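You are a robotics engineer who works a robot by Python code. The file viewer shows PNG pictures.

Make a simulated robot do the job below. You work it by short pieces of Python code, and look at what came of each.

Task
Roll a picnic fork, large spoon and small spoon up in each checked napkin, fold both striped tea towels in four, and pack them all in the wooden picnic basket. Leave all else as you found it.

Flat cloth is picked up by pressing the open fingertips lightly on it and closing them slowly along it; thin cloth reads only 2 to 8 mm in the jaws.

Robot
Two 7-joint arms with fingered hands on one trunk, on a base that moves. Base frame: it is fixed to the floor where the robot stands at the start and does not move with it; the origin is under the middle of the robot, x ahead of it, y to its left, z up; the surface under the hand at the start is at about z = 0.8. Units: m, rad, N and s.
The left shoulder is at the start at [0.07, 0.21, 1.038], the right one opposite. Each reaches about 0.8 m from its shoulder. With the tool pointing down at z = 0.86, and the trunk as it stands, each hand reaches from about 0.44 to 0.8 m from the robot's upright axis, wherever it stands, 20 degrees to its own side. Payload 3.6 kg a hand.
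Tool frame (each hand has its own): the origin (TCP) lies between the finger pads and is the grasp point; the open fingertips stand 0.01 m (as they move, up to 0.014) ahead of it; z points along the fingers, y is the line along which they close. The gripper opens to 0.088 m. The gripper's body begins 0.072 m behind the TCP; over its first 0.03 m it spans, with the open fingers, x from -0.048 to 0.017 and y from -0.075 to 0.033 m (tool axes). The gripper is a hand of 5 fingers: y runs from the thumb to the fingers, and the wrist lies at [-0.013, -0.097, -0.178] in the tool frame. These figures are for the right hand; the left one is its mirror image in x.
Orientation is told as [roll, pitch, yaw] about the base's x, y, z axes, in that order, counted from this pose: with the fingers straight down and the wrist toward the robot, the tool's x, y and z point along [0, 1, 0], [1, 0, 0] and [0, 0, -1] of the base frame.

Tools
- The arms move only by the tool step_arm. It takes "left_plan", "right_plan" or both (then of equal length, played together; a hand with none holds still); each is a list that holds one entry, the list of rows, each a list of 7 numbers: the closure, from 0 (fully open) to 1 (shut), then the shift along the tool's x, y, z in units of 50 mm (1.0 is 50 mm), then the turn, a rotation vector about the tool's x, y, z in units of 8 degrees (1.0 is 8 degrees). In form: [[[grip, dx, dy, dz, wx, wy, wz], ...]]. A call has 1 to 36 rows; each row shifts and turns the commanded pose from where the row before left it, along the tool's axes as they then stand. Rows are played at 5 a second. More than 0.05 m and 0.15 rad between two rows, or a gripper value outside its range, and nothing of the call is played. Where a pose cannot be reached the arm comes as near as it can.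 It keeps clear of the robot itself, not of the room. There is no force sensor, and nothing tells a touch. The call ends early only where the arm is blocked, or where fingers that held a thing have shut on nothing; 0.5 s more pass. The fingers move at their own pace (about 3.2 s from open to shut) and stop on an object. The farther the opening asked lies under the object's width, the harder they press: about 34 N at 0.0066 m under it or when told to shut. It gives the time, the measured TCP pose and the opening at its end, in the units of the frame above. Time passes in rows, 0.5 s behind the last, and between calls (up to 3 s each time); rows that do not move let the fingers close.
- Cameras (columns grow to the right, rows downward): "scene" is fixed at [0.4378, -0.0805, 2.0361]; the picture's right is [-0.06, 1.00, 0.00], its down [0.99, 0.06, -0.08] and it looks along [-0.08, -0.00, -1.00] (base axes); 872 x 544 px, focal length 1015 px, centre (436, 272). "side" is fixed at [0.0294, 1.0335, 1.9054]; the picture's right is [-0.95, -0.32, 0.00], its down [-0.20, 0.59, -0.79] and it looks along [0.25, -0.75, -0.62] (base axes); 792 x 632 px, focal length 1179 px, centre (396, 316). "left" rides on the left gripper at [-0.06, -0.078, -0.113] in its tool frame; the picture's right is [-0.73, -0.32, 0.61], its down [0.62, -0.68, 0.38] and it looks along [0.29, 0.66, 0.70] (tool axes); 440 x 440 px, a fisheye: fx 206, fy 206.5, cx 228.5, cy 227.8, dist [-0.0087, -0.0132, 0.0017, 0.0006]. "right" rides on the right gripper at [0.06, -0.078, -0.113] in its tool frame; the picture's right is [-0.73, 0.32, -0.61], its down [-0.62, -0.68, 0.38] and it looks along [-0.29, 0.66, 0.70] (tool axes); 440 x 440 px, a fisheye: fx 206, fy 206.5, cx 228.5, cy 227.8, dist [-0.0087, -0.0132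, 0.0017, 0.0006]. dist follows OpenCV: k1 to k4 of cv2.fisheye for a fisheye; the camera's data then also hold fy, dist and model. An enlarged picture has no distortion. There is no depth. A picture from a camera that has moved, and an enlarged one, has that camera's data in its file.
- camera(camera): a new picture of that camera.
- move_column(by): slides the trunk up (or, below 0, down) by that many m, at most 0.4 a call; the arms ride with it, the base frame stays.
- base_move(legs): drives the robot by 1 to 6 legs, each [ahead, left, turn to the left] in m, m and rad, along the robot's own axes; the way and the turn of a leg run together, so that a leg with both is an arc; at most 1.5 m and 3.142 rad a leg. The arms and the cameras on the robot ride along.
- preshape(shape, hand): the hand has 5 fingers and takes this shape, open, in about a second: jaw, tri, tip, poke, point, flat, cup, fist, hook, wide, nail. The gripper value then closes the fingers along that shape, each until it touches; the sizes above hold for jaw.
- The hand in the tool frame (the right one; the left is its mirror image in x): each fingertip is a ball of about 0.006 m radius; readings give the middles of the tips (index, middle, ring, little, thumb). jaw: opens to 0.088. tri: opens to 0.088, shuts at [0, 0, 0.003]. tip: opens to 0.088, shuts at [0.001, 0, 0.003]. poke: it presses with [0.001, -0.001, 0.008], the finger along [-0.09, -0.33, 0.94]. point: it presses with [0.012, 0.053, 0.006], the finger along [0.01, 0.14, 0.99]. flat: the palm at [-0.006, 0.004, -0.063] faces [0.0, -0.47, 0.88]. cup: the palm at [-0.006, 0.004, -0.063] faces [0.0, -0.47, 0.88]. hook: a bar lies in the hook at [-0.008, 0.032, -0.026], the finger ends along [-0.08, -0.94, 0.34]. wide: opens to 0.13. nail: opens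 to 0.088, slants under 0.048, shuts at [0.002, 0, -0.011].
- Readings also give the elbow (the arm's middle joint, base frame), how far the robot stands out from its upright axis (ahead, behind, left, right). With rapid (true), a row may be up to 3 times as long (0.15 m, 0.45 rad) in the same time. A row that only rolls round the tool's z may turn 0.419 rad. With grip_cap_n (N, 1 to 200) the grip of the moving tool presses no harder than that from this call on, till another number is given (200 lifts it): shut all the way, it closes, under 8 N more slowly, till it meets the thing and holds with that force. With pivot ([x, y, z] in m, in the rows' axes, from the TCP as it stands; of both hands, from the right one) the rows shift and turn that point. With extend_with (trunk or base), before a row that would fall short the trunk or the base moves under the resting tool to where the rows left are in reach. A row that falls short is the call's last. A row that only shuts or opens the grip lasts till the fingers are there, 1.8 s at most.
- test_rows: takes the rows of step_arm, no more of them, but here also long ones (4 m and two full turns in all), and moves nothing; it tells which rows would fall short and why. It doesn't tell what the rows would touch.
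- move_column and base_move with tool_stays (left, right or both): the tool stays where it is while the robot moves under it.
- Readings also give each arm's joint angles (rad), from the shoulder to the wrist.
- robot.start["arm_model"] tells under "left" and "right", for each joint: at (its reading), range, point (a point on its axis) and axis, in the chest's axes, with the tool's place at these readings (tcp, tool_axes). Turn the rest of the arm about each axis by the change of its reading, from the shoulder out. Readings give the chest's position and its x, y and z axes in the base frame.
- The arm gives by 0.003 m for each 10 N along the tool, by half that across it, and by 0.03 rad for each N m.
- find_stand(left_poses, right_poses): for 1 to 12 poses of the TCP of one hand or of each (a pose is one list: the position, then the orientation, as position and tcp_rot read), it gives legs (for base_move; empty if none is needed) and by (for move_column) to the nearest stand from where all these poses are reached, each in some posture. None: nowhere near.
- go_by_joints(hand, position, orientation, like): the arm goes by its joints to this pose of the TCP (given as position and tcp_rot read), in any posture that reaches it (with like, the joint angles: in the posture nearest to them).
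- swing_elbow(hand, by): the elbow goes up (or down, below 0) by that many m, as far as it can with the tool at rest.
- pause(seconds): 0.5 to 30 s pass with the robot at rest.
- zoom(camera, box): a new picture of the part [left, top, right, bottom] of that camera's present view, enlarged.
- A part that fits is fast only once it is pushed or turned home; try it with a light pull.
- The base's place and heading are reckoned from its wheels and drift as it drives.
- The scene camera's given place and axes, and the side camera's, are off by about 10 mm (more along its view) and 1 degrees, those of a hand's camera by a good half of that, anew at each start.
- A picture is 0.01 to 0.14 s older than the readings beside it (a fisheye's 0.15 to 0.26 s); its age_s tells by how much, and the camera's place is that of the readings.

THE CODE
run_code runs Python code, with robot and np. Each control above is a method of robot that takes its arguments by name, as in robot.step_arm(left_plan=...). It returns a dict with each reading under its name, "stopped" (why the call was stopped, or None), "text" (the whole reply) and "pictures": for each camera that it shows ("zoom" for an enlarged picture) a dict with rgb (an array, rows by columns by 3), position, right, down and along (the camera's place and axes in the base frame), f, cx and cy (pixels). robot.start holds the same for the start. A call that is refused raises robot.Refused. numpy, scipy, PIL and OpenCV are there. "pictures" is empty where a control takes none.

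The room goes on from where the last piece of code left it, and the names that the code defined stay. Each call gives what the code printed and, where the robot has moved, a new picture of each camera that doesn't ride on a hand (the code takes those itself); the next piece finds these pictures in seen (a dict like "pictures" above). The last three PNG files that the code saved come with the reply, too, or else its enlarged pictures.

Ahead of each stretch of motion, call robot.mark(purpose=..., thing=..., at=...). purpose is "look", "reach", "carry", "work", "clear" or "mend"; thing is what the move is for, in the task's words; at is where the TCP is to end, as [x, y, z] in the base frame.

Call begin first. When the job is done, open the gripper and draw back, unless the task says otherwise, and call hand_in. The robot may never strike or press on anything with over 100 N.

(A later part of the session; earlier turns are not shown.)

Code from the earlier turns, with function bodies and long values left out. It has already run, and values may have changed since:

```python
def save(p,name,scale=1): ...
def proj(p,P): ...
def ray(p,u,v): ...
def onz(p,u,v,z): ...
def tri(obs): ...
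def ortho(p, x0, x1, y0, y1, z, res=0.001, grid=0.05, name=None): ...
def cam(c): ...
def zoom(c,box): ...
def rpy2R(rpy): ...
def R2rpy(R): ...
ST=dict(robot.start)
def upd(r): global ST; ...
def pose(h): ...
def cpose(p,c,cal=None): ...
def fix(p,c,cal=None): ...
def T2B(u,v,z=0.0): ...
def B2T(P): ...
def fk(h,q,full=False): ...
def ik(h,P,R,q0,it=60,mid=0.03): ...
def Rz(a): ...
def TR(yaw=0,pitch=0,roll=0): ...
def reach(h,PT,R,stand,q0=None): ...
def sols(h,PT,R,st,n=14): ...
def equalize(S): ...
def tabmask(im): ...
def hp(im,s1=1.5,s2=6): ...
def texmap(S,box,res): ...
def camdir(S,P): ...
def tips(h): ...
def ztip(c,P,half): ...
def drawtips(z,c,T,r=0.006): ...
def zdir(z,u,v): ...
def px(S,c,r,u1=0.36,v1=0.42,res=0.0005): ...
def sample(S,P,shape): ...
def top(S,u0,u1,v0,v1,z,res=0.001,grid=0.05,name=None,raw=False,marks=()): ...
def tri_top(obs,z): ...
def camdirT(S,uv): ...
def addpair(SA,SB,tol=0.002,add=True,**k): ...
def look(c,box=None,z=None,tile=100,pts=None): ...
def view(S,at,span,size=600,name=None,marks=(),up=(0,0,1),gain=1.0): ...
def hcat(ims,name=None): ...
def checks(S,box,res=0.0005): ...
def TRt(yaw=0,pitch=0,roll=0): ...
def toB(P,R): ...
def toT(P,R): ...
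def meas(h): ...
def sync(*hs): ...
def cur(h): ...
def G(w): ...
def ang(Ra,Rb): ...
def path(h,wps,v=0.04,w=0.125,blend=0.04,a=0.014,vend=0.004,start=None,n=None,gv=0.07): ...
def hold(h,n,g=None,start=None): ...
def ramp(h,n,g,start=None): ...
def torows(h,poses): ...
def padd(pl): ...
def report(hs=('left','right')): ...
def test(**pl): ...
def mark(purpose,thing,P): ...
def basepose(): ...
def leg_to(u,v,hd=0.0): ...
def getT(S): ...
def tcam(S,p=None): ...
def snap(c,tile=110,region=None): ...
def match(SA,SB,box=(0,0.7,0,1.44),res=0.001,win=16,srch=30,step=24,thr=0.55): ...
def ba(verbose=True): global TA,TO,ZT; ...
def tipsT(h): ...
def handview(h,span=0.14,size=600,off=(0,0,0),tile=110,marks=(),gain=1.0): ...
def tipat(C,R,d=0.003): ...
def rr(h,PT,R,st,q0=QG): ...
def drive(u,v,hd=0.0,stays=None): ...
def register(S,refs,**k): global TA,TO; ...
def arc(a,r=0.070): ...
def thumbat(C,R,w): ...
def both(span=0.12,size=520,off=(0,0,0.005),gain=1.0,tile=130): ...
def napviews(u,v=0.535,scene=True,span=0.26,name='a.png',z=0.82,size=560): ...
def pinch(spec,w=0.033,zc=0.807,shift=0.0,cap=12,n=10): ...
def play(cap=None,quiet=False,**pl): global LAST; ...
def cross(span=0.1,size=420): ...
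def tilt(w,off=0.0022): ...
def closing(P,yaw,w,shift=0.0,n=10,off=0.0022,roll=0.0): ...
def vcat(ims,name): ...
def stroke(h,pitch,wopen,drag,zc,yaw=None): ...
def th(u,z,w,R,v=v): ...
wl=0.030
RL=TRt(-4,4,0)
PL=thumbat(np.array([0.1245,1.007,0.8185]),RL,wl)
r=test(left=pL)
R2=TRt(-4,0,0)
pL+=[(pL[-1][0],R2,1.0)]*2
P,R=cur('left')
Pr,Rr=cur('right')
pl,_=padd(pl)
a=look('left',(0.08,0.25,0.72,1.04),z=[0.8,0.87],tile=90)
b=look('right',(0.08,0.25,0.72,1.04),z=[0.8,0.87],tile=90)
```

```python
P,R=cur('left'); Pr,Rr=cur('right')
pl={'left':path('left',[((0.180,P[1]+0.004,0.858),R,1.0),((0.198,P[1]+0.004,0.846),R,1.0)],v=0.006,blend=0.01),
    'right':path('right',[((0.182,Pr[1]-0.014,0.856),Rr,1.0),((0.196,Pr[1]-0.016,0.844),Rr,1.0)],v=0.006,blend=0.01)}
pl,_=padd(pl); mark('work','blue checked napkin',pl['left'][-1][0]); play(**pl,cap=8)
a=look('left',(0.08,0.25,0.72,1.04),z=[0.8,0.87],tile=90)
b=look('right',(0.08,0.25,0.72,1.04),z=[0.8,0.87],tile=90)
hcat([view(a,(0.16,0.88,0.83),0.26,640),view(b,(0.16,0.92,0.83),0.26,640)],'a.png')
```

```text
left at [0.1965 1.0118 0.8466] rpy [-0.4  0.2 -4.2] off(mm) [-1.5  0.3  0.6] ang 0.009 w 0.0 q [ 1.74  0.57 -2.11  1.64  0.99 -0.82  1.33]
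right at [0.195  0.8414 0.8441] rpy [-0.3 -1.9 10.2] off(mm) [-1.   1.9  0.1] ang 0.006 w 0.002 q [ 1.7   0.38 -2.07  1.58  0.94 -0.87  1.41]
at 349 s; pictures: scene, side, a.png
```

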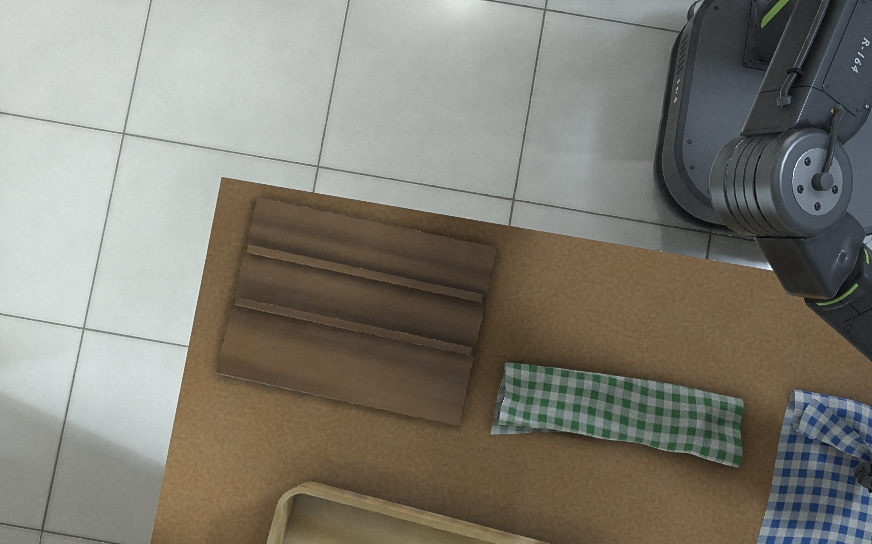

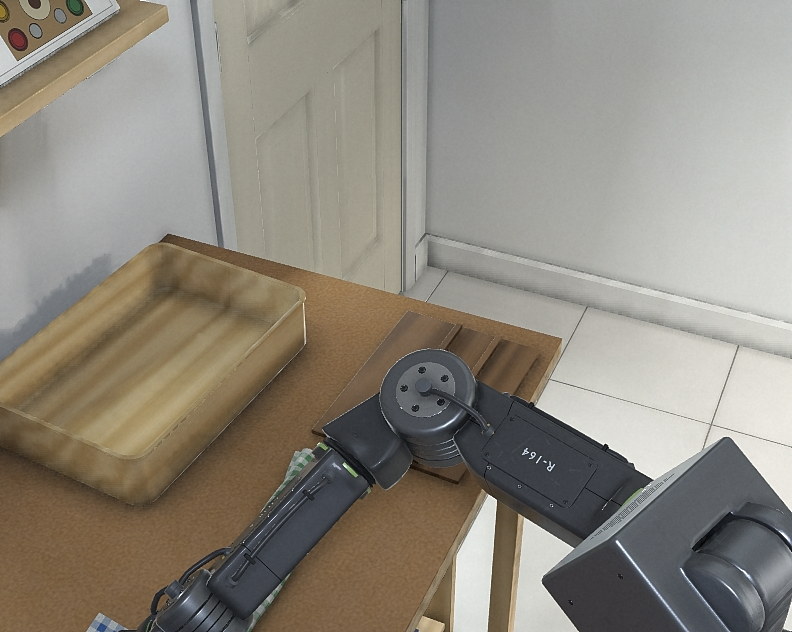

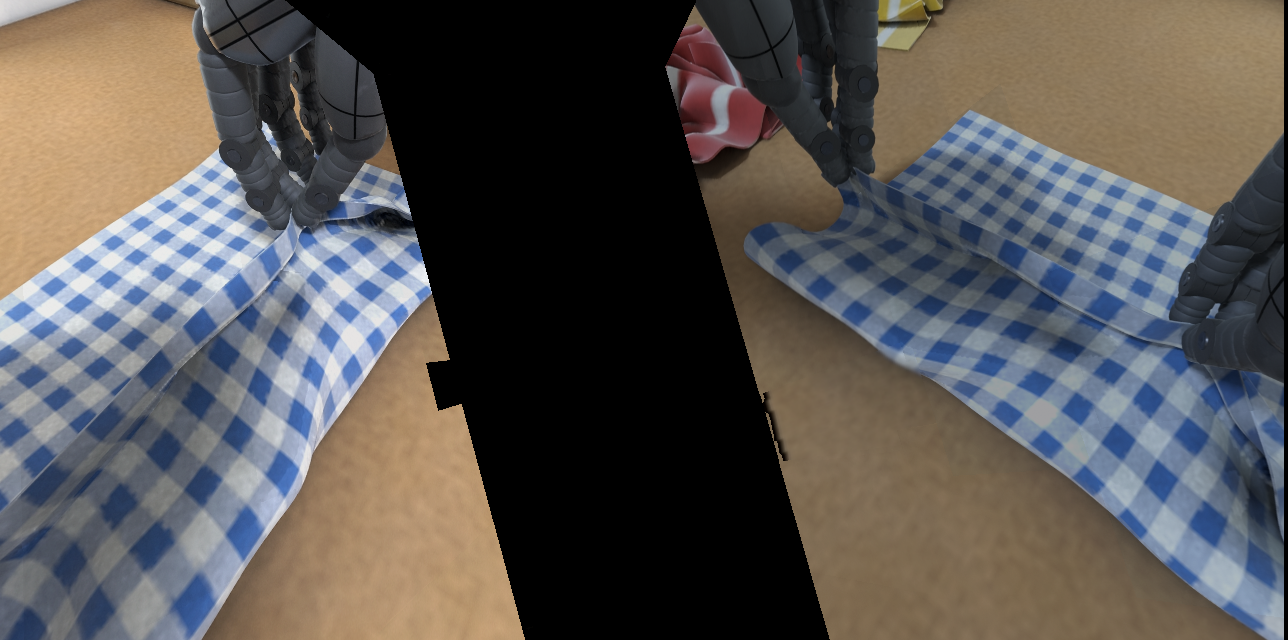

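```python
pl={}
for h in ('left','right'):
    P,R=cur(h); v=P[1]
    p=path(h,[((0.207,v,0.826),R,1.0)],v=0.007)
    pl[h]=p
pl,_=padd(pl)
for h in pl:
    P,R,g=pl[h][-1]; v=P[1]
    p=[(P,R,G(0.006))]
    p+=path(h,[((0.222,v,0.823),R,G(0.022),0.006),((0.245,v,0.824),R,G(0.026),0.009),((0.255,v+(0.0 if h=='left' else -0.02),0.862),R,G(0.044),0.012)],start=p[0],blend=0.008)
    pl[h]+=p
pl,_=padd(pl); r=test(**pl)
mark('clear','blue checked napkin',pl['right'][-1][0])
play(**pl,cap=8)
bx=(0.06,0.36,0.70,1.06)
a=look('left',bx,z=[0.8,0.83],tile=110); b=look('right',bx,z=[0.8,0.83],tile=110)
ia=top(a,0.08,0.34,0.70,1.06,0.81,res=0.00045,grid=0.02); ib=top(b,0.08,0.34,0.70,1.06,0.81,res=0.00045,grid=0.02)
hcat([ia,ib],'a.png')
```

```text
test n=15: every row is in reach
left fingertips at the last pose, as now bent (base frame): [[0.594, 0.613, 0.859], [0.598, 0.629, 0.858], [0.597, 0.645, 0.861], [0.6, 0.656, 0.872], [0.587, 0.622, 0.858]]
right fingertips at the last pose, as now bent (base frame): [[0.58, 0.436, 0.858], [0.58, 0.422, 0.859], [0.576, 0.408, 0.862], [0.577, 0.395, 0.872], [0.57, 0.431, 0.861]]
left at [0.2541 1.0121 0.8619] rpy [-0.3  0.1 -4.3] off(mm) [-0.9  0.6 -0.1] ang 0.007 w 0.0434 q [ 1.72  0.46 -2.08  1.35  1.2  -0.75  1.08]
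right at [0.2539 0.8211 0.862 ] rpy [-0.3 -1.9 10.2] off(mm) [-1.1  1.6  0. ] ang 0.006 w 0.0431 q [ 1.7   0.34 -2.06  1.32  1.14 -0.76  1.13]
at 353 s; pictures: scene, side, a.png
```

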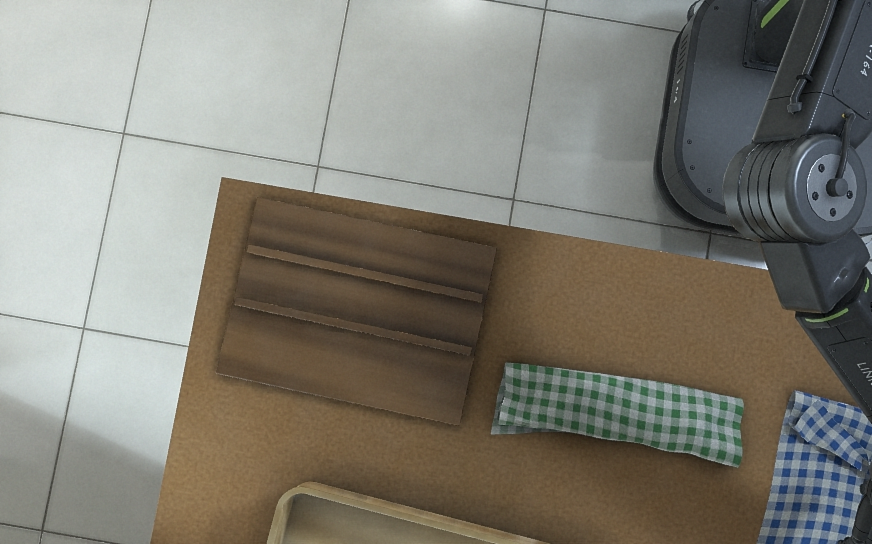

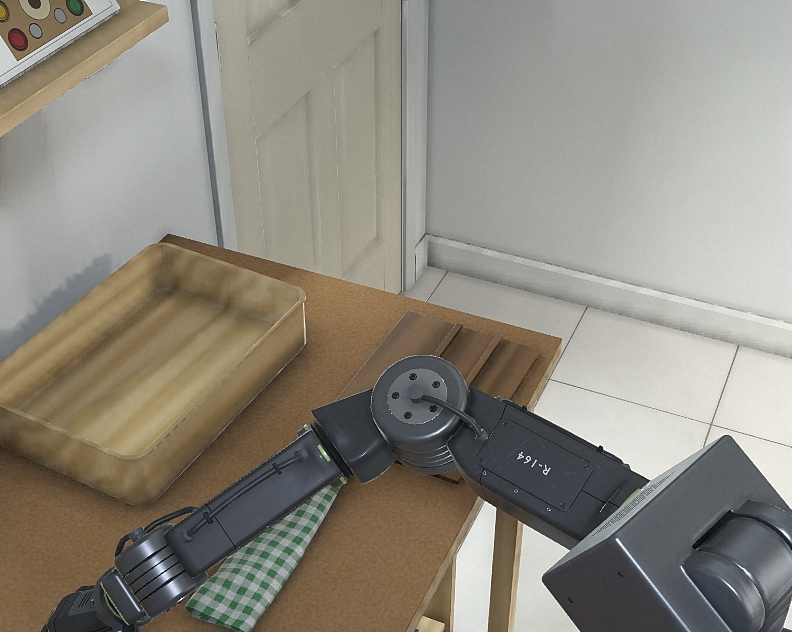

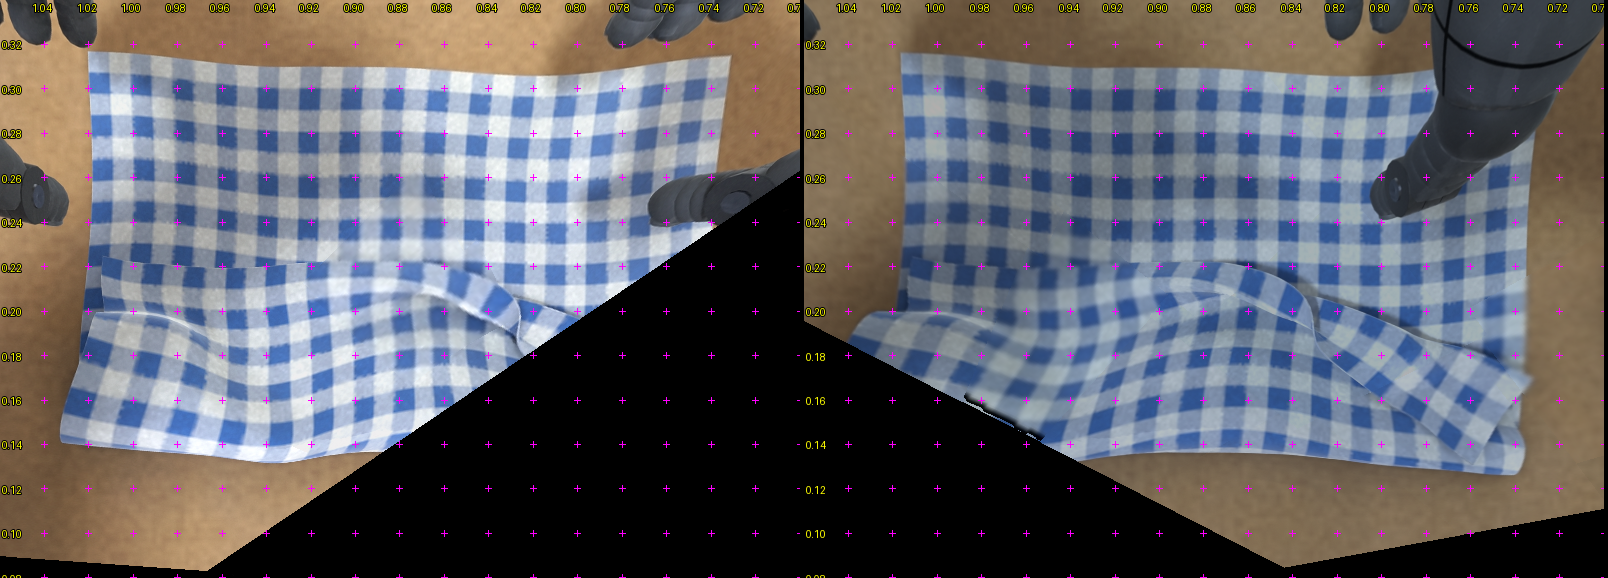

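```python
bx=(0.11,0.23,0.71,0.87)
b=look('right',bx,z=[0.8,0.84],tile=70); s=look('scene',(0.11,0.23,0.71,0.84),z=[0.8,0.84],tile=50)
ib=top(b,0.11,0.23,0.71,0.87,0.815,res=0.00025,grid=0.01); i2=top(s,0.11,0.23,0.71,0.87,0.815,res=0.00025,grid=0.01)
hcat([ib,i2,view(b,(0.165,0.785,0.815),0.12,480)],'a.png'); print(tcam(b)['position'],tcam(s)['position'])
```

```text
[0.1618 0.8619 0.9724] [0.1763 0.3084 2.0309]
at 353 s; pictures: a.png
```

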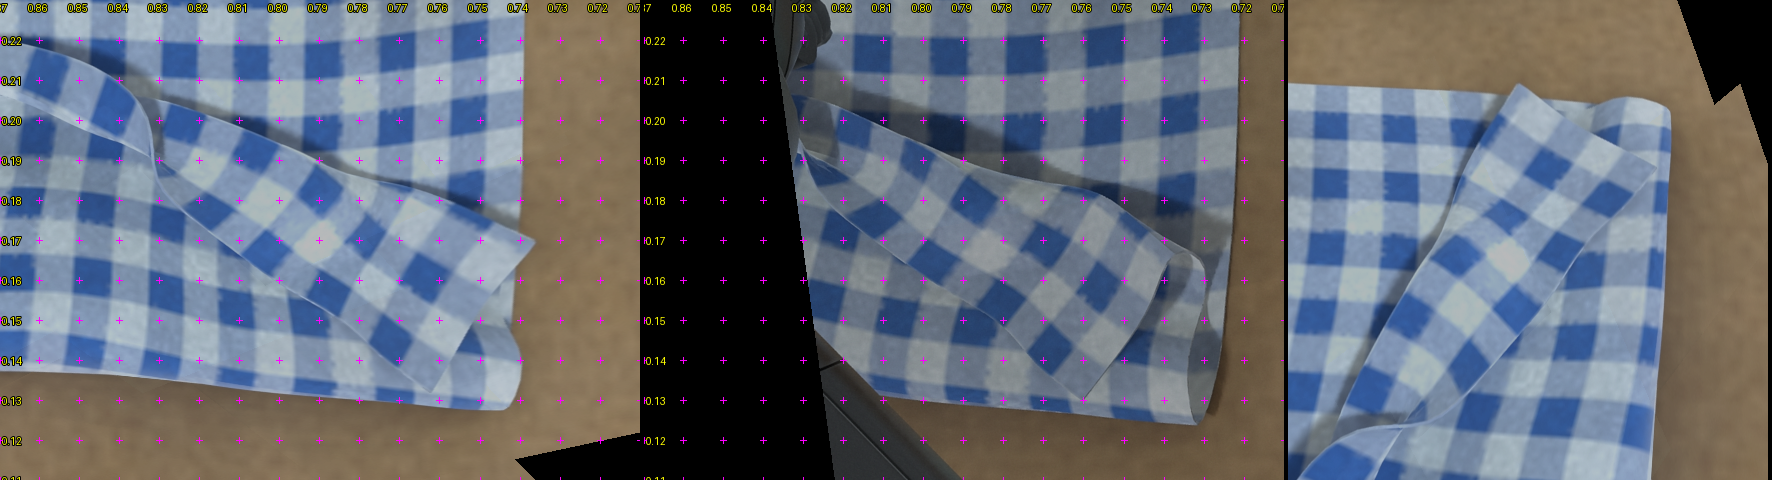

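```python
Y={'right':6,'left':-6}
spec={'right':(0.2715,0.772,0.048),'left':(0.2775,0.975,0.048)}
OFF={'right':0.0014,'left':0.0013}
pl={}
for h,(u,v,w) in spec.items():
    P=np.array([u,v,0.8065]); R=TRt(Y[h],tilt(w,OFF[h]),0)
    pl[h]=path(h,[(P+[0,0,0.035],R,G(w)),(P+[0,0,0.014],R,G(w)),(P,R,G(w),0.005)],v=0.02,blend=0.015)
pl,_=padd(pl); r=test(**pl)
mark('reach','blue checked napkin',pl['right'][-1][0])
play(**pl,cap=12)
hcat([handview('left',span=0.15,size=560)[0],handview('right',span=0.15,size=560)[0]],'a.png')
for h in spec: print(np.round(tipsT(h),4))
```

```text
test n=8: every row is in reach
left fingertips at the last pose, as now bent (base frame): [[0.639, 0.571, 0.804], [0.642, 0.586, 0.804], [0.645, 0.599, 0.807], [0.648, 0.611, 0.817], [0.584, 0.588, 0.804]]
right fingertips at the last pose, as now bent (base frame): [[0.611, 0.387, 0.804], [0.611, 0.373, 0.804], [0.612, 0.359, 0.807], [0.613, 0.346, 0.817], [0.554, 0.381, 0.804]]
right at [0.2695 0.7729 0.81  ] rpy [-0.2 -1.1  6. ] off(mm) [-2.   0.9  3.5] ang 0.005 w 0.0468 q [ 1.59  0.36 -2.09  1.19  1.13 -0.67  1.11]
left at [0.2761 0.9757 0.8111] rpy [-0.  -1.1 -5.8] off(mm) [-1.4  0.7  4.6] ang 0.005 w 0.0468 q [ 1.58  0.3  -2.08  1.1   1.18 -0.67  1.06]
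[[0.299  0.7808 0.8081]
 [0.2998 0.7675 0.8076]
 [0.302  0.7535 0.8111]
 [0.3049 0.7405 0.8201]
 [0.2398 0.7696 0.8065]]
[[0.3057 0.9682 0.8086]
 [0.3071 0.9833 0.8092]
 [0.3079 0.9955 0.8118]
 [0.3114 1.0086 0.8216]
 [0.2478 0.9786 0.8091]]
at 355 s; pictures: scene, side, a.png
```

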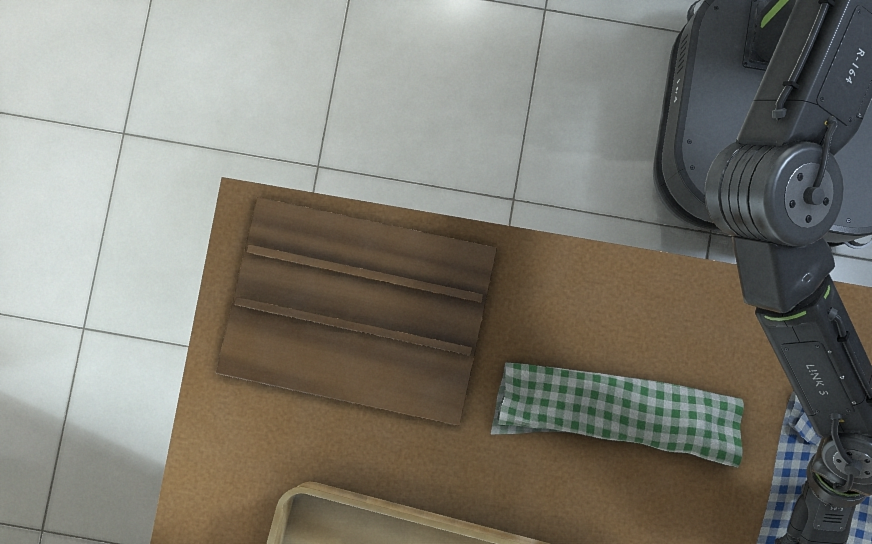

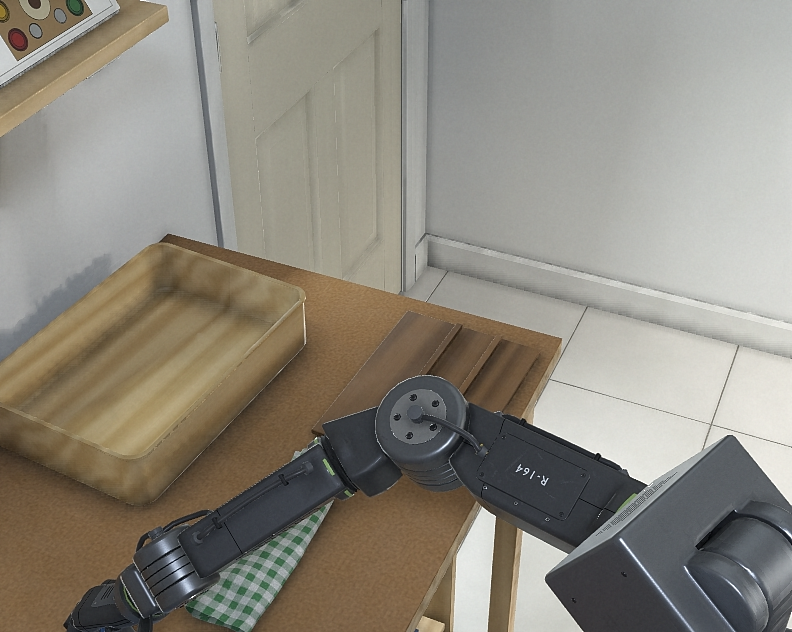

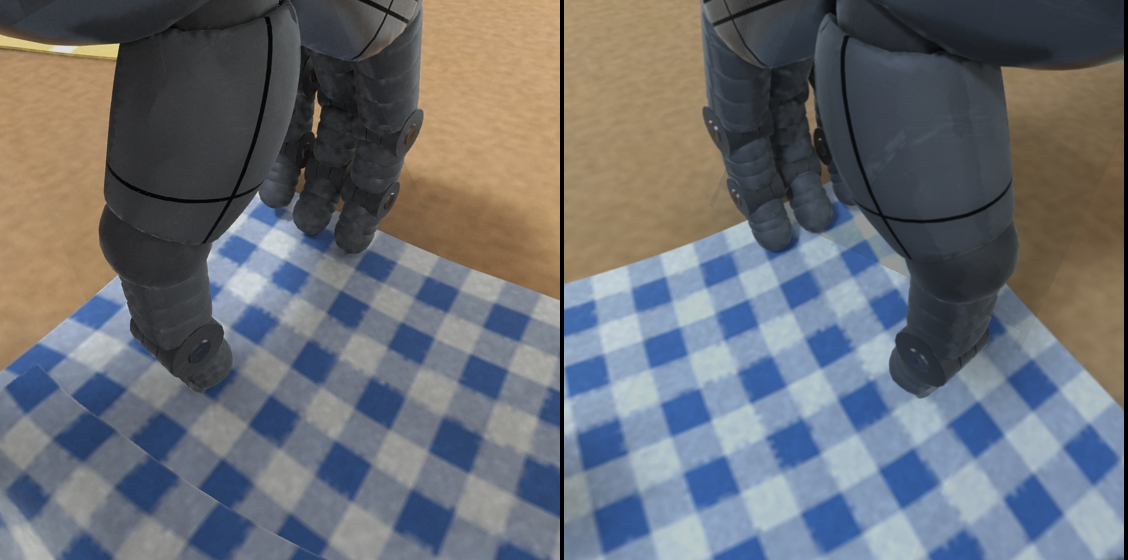

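```python
pl={}
for h,(u,v,w) in spec.items():
    pl[h]=closing(np.array([u,v,0.8065]),Y[h],w,shift=-0.021,n=11,off=OFF[h])
mark('work','blue checked napkin',pl['right'][-1][0])
try:
    play(**pl,cap=12)
except RuntimeError as e: print('stop')
hcat([handview('left',span=0.15,size=560)[0],handview('right',span=0.15,size=560)[0]],'a.png')
```

```text
right at [0.2502 0.7708 0.8087] rpy [ 0.  -4.3  6. ] off(mm) [-0.4  1.   2.2] ang 0.005 w 0.0053 q [ 1.6   0.44 -2.09  1.36  0.9  -0.7   1.32]
left at [0.2564 0.9774 0.8098] rpy [-0.4 -3.9 -5.9] off(mm) [-0.2  0.2  3.3] ang 0.008 w 0.0048 q [ 1.59  0.37 -2.09  1.29  0.96 -0.68  1.28]
at 359 s; pictures: scene, side, a.png
```

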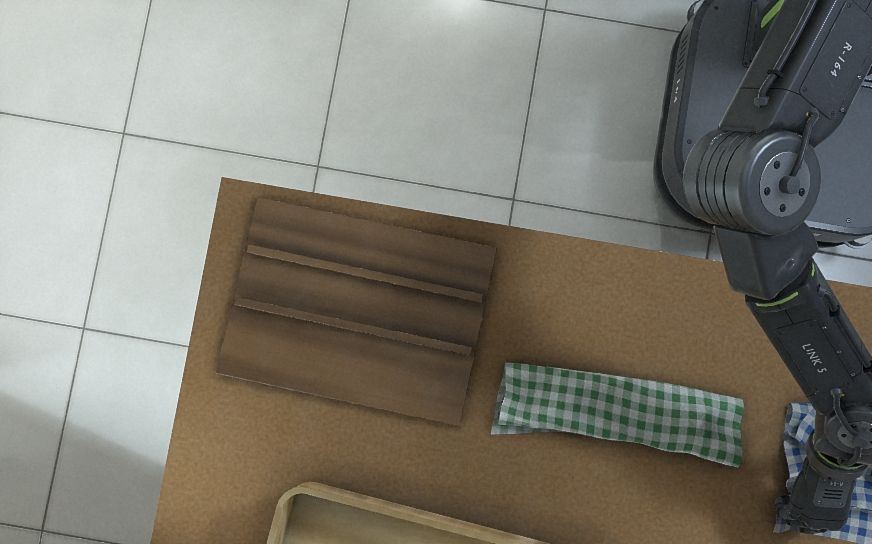

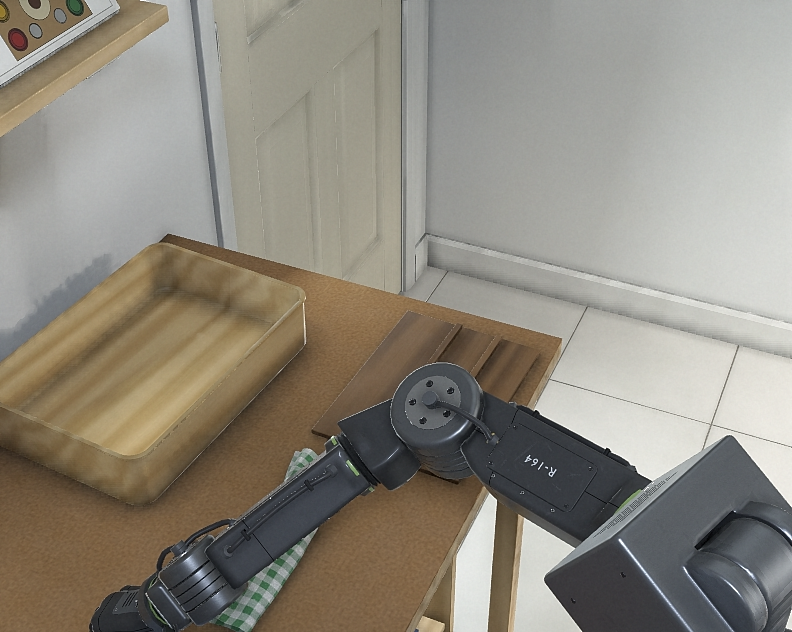

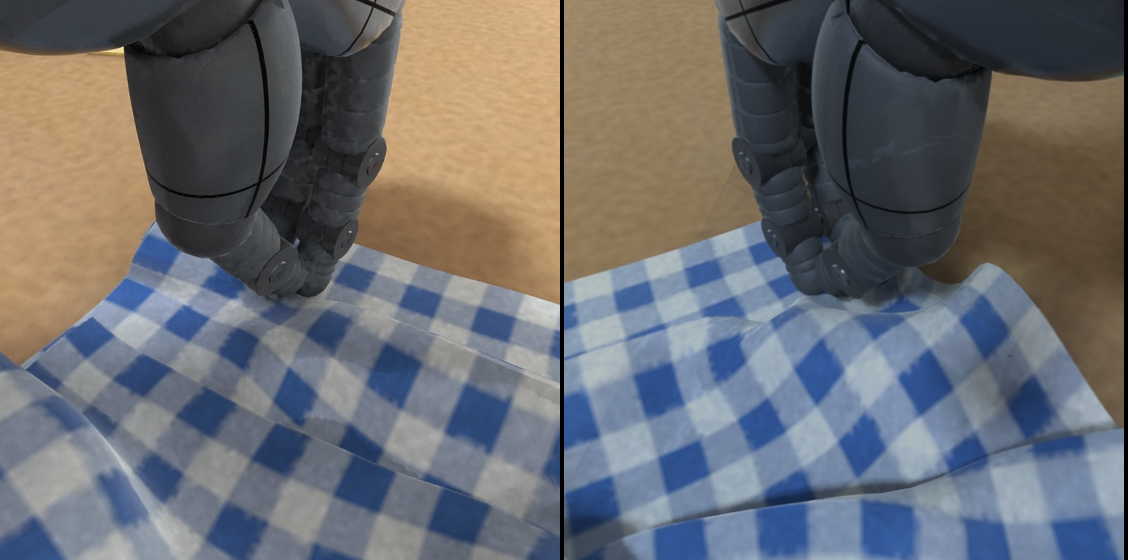

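```python
pl={}
for h,(u,v,w) in spec.items():
    P0,R0=cur(h); R=TRt(Y[h],tilt(w,0.0014),0)
    pl[h]=path(h,[(P0+[0,0,0.012],R0,G(0.008),0.008),((P0[0]+0.002,v,0.84),R,G(0.03),0.008),((P0[0]+0.004,v,0.84),R,G(0.05),0.008)],v=0.01,blend=0.005,gv=0.12)
pl,_=padd(pl)
mark('mend','blue checked napkin',pl['right'][-1][0])
play(**pl,cap=12)
bx=(0.16,0.33,0.70,1.05)
a=look('left',bx,z=[0.8,0.83],tile=110); b=look('right',bx,z=[0.8,0.83],tile=110)
ia=top(a,0.17,0.33,0.70,1.05,0.805,res=0.0003,grid=0.02); ib=top(b,0.17,0.33,0.70,1.05,0.805,res=0.0003,grid=0.02)
vcat([ia,ib],'a.png')
hcat([view(a,(0.245,0.8,0.81),0.16,640),view(b,(0.245,0.95,0.81),0.16,640)],'b.png')
print(tcam(a)['position'],tcam(b)['position'])
```

```text
right at [0.2539 0.7733 0.8399] rpy [-0.2 -1.2  6.2] off(mm) [-0.7  1.3 -0.1] ang 0.005 w 0.0493 q [ 1.68  0.43 -2.09  1.35  1.1  -0.74  1.18]
left at [0.2599 0.9761 0.8405] rpy [ 0.2 -1.4 -5.9] off(mm) [-0.8  1.1  0.5] ang 0.004 w 0.0479 q [ 1.67  0.36 -2.09  1.28  1.14 -0.72  1.15]
[0.17  0.924 0.948] [0.1662 0.8203 0.9514]
at 361 s; pictures: scene, side, a.png, b.png
```

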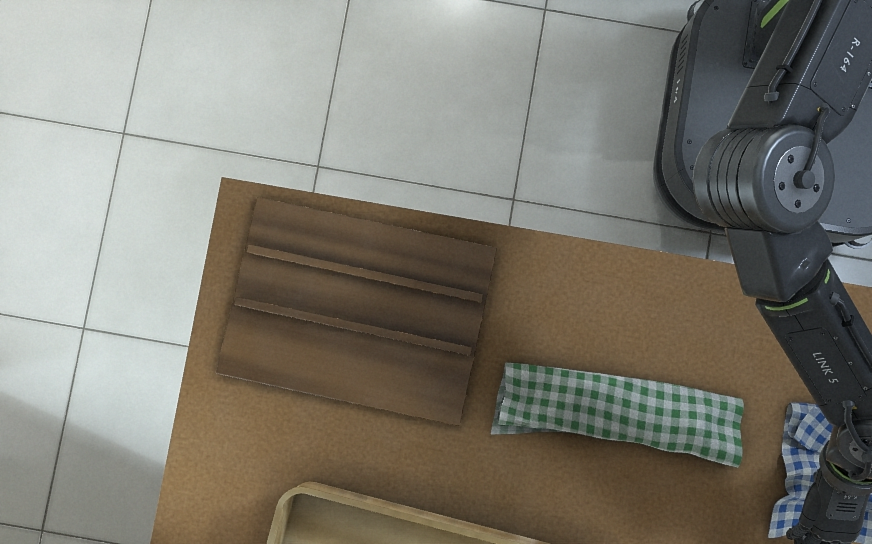

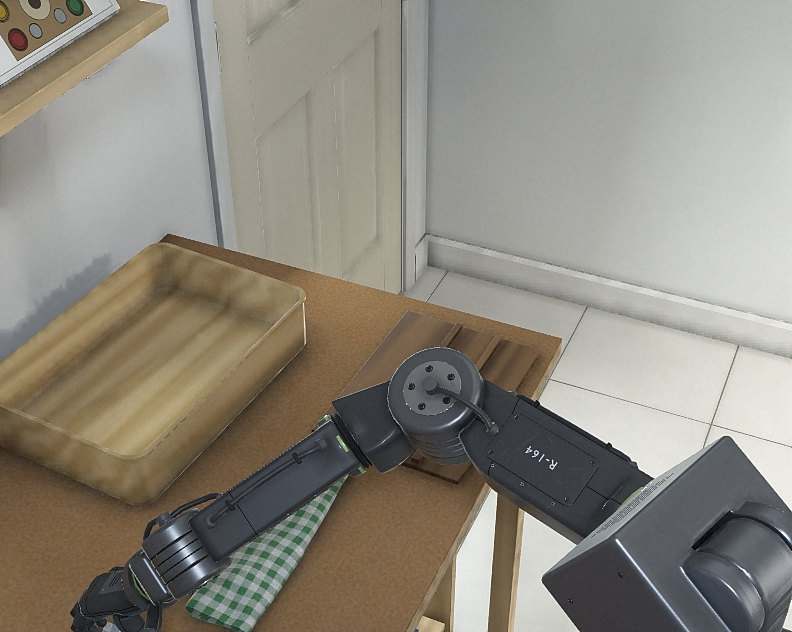

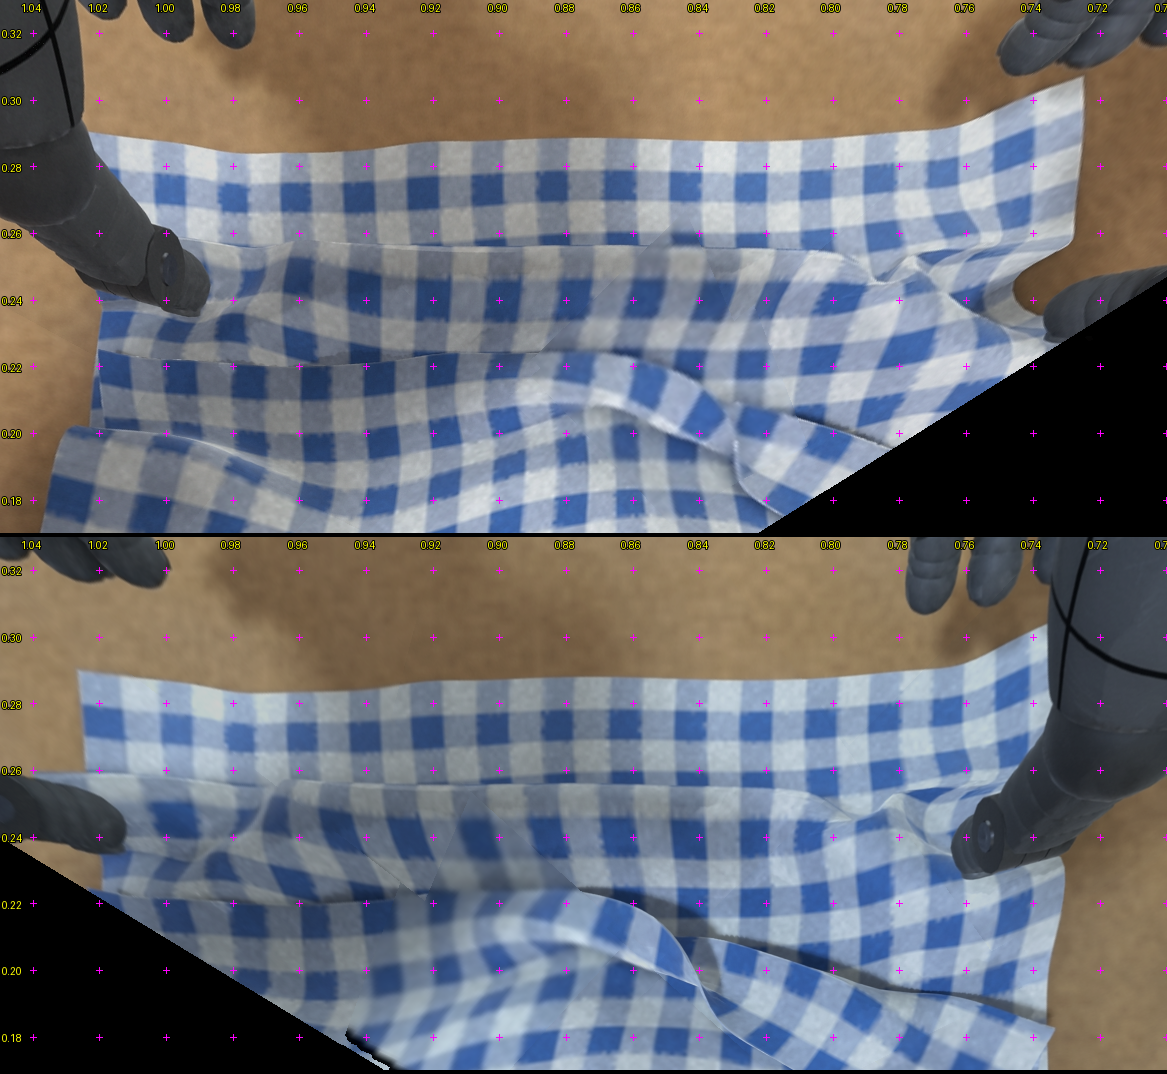

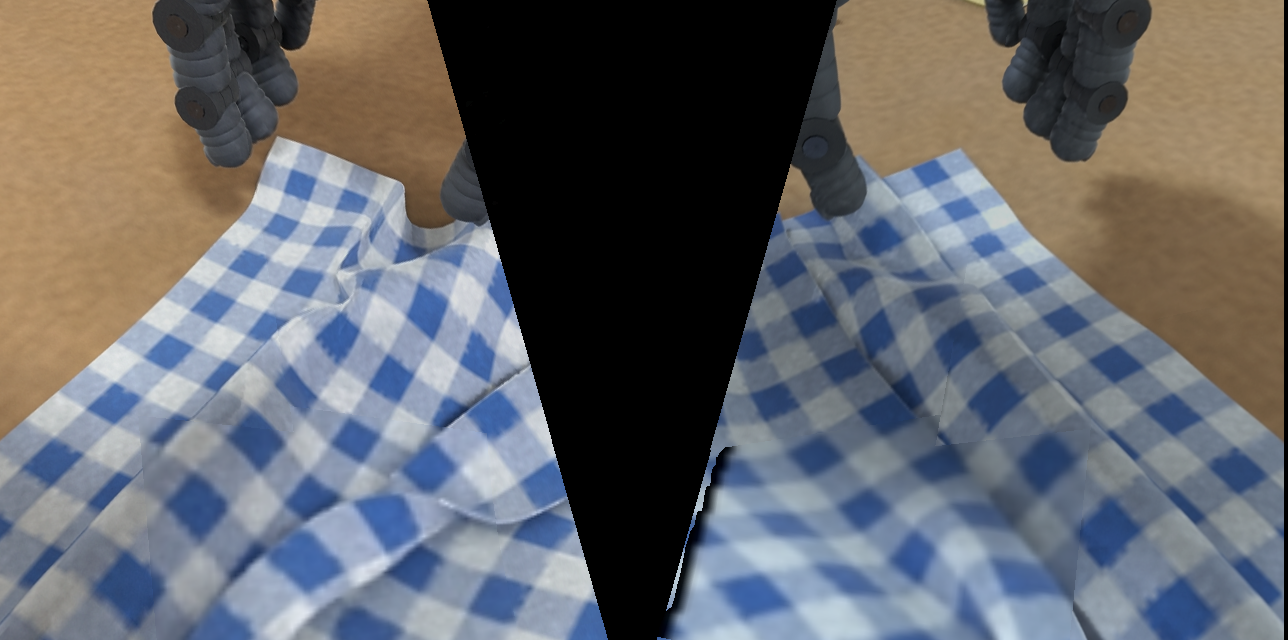

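```python
spec={'right':(0.2545,0.797,0.042),'left':(0.2555,0.993,0.040)}
pl={}
for h,(u,v,w) in spec.items():
    P=np.array([u,v,0.8075]); R=TRt(Y[h],tilt(w,0.0015),0)
    pl[h]=path(h,[(P+[0,0,0.026],R,G(w)),(P+[0,0,0.014],R,G(w)),(P,R,G(w),0.005)],v=0.014,blend=0.008)
pl,_=padd(pl)
for h,(u,v,w) in spec.items():
    pl[h]+=closing(np.array([u,v,0.8075]),Y[h],w,shift=-0.006,n=9,off=0.0015)
mark('mend','blue checked napkin',pl['right'][-1][0])
try:
    play(**pl,cap=12)
except RuntimeError as e: print('stop')
hcat([handview('left',span=0.15,size=560)[0],handview('right',span=0.15,size=560)[0]],'a.png')
```

```text
right at [0.2474 0.7977 0.8097] rpy [ 0.  -4.3  6.2] off(mm) [-1.1  1.3  2.2] ang 0.003 w 0.0008 q [ 1.61  0.38 -2.1   1.35  0.91 -0.72  1.37]
left at [0.2486 0.9948 0.8096] rpy [-0.2 -4.3 -5.9] off(mm) [-0.9  1.1  2.1] ang 0.003 w 0.0081 q [ 1.62  0.43 -2.12  1.36  0.92 -0.67  1.31]
at 366 s; pictures: scene, side, a.png
```

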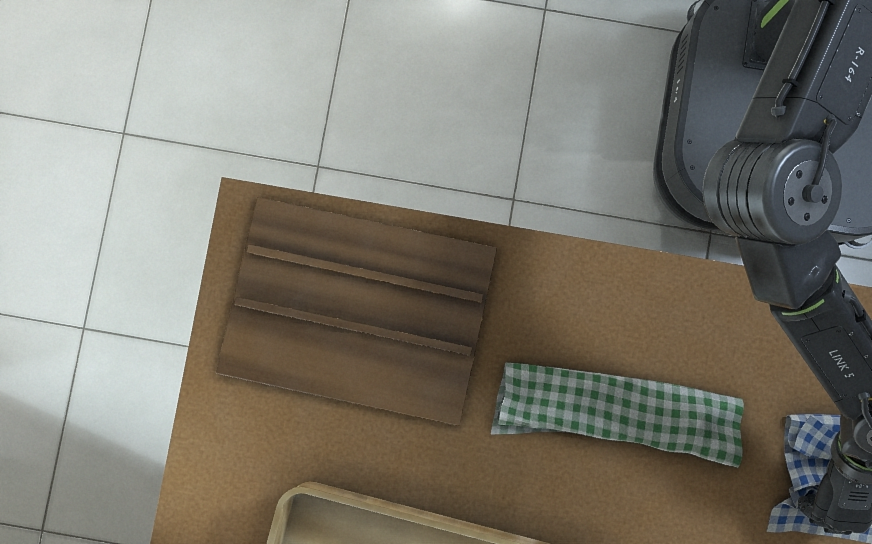

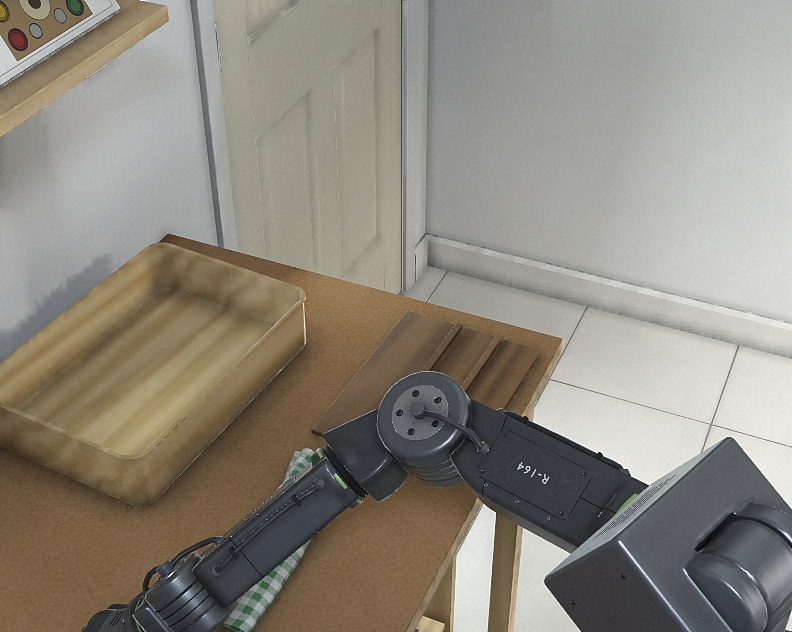

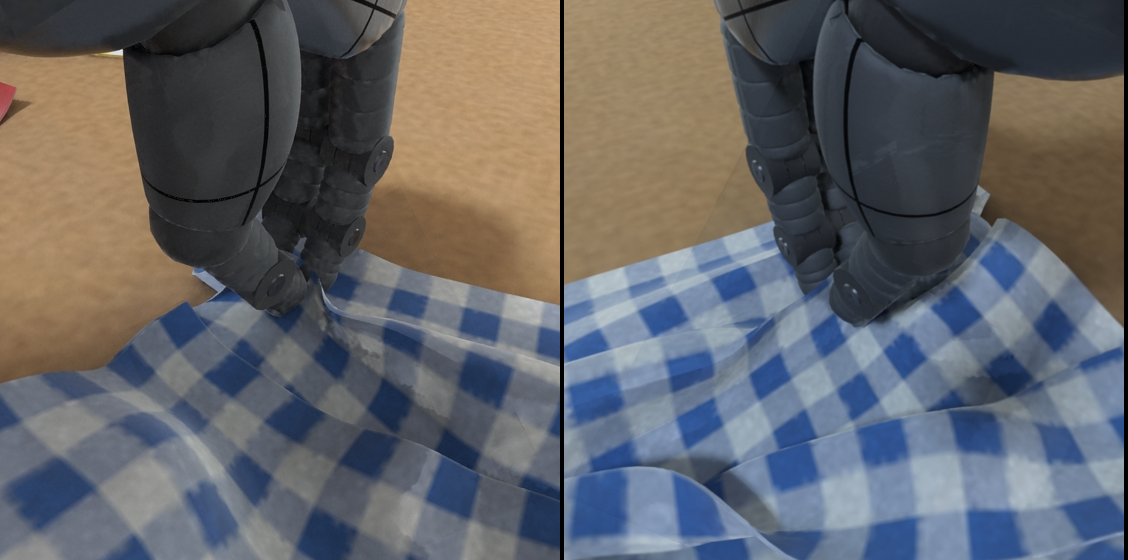

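```python
pl={}
for h in ('right','left'):
    P,R=cur(h); v=P[1]; R2=TRt(Y[h],-3,0)
    pl[h]=path(h,[((0.240,v,0.838),R2,1.0),((0.222,v,0.856),R2,1.0)],v=0.012,blend=0.012)
pl,_=padd(pl)
mark('work','blue checked napkin',pl['right'][-1][0])
play(**pl,cap=12)
a,b=napviews(0.2,v=0.885,scene=False,size=700,z=0.83)
```

```text
right at [0.2208 0.7976 0.8559] rpy [-0.1 -3.1  6. ] off(mm) [-1.2  1.2 -0.1] ang 0.003 w 0.0 q [ 1.72  0.46 -2.07  1.55  0.96 -0.84  1.37]
left at [0.2211 0.9944 0.8564] rpy [-0.1 -3.  -5.9] off(mm) [-0.9  0.7  0.4] ang 0.002 w 0.0076 q [ 1.73  0.51 -2.09  1.56  0.98 -0.79  1.31]
at 368 s; pictures: scene, side, a.png
```

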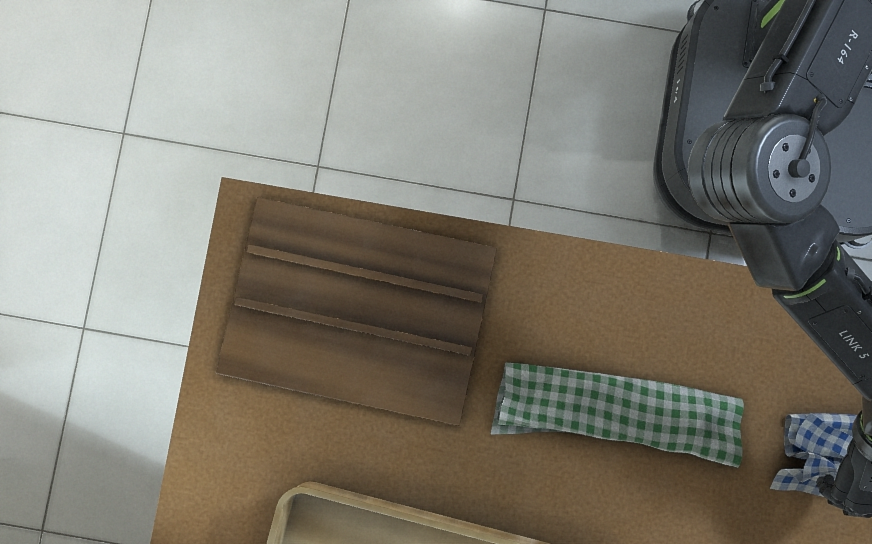

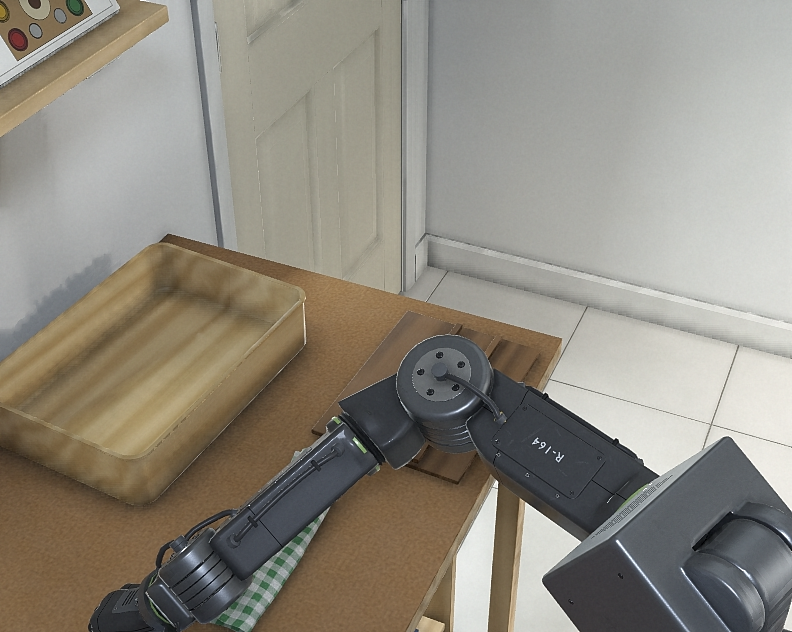

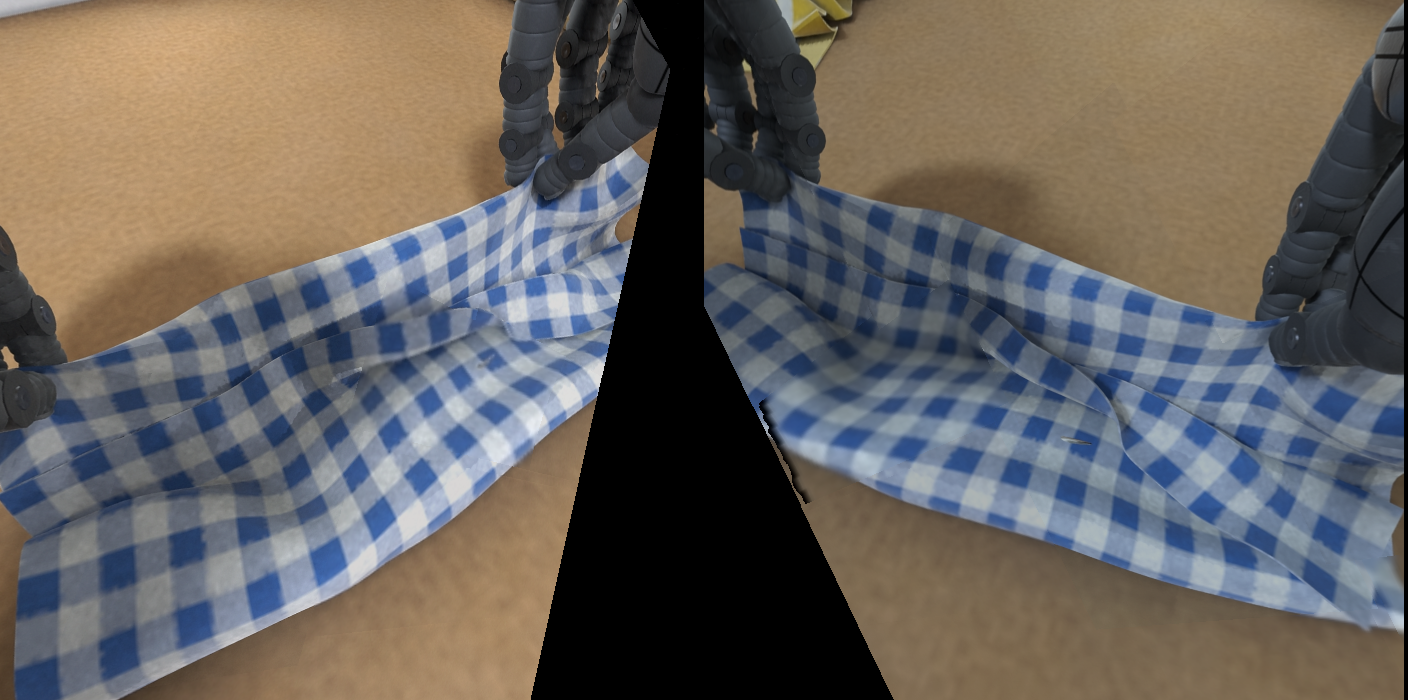

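```python
pl={}
for h in ('right','left'):
    P,R=cur(h); v=P[1]+(-0.003 if h=='right' else 0.001); y=Y[h]
    pl[h]=path(h,[((0.19,v,0.860),TRt(y,-2,0),1.0),((0.15,v,0.848),TRt(y,0,0),1.0),((0.115,v,0.853),TRt(y,2,0),1.0,0.008)],v=0.012,blend=0.02)
pl,_=padd(pl)
mark('work','blue checked napkin',pl['right'][-1][0])
play(**pl,cap=12)
bx=(0.05,0.22,0.70,1.05)
a=look('left',bx,z=[0.8,0.86],tile=110); b=look('right',bx,z=[0.8,0.86],tile=110); s=look('scene',(0.05,0.25,0.70,0.84),z=[0.8,0.86],tile=70)
ia=top(a,0.07,0.22,0.70,1.05,0.808,res=0.00035,grid=0.02); ib=top(b,0.07,0.22,0.70,1.05,0.808,res=0.00035,grid=0.02)
vcat([ia,ib],'a.png')
hcat([view(a,(0.14,0.88,0.83),0.26,600),view(b,(0.14,0.9,0.83),0.26,600),top(s,0.05,0.25,0.70,0.84,0.815,res=0.00034,grid=0.02)],'b.png')
```

```text
right at [0.1137 0.7948 0.8528] rpy [-0.4  2.1  5.9] off(mm) [-1.3  1.4 -0.2] ang 0.007 w 0.0 q [ 1.79  0.58 -2.1   1.96  0.9  -1.02  1.58]
left at [0.1144 0.9957 0.8536] rpy [-0.1  1.8 -5.9] off(mm) [-0.6  1.1  0.6] ang 0.005 w 0.0076 q [ 1.8   0.66 -2.12  1.98  0.88 -0.97  1.52]
at 370 s; pictures: scene, side, a.png, b.png
```

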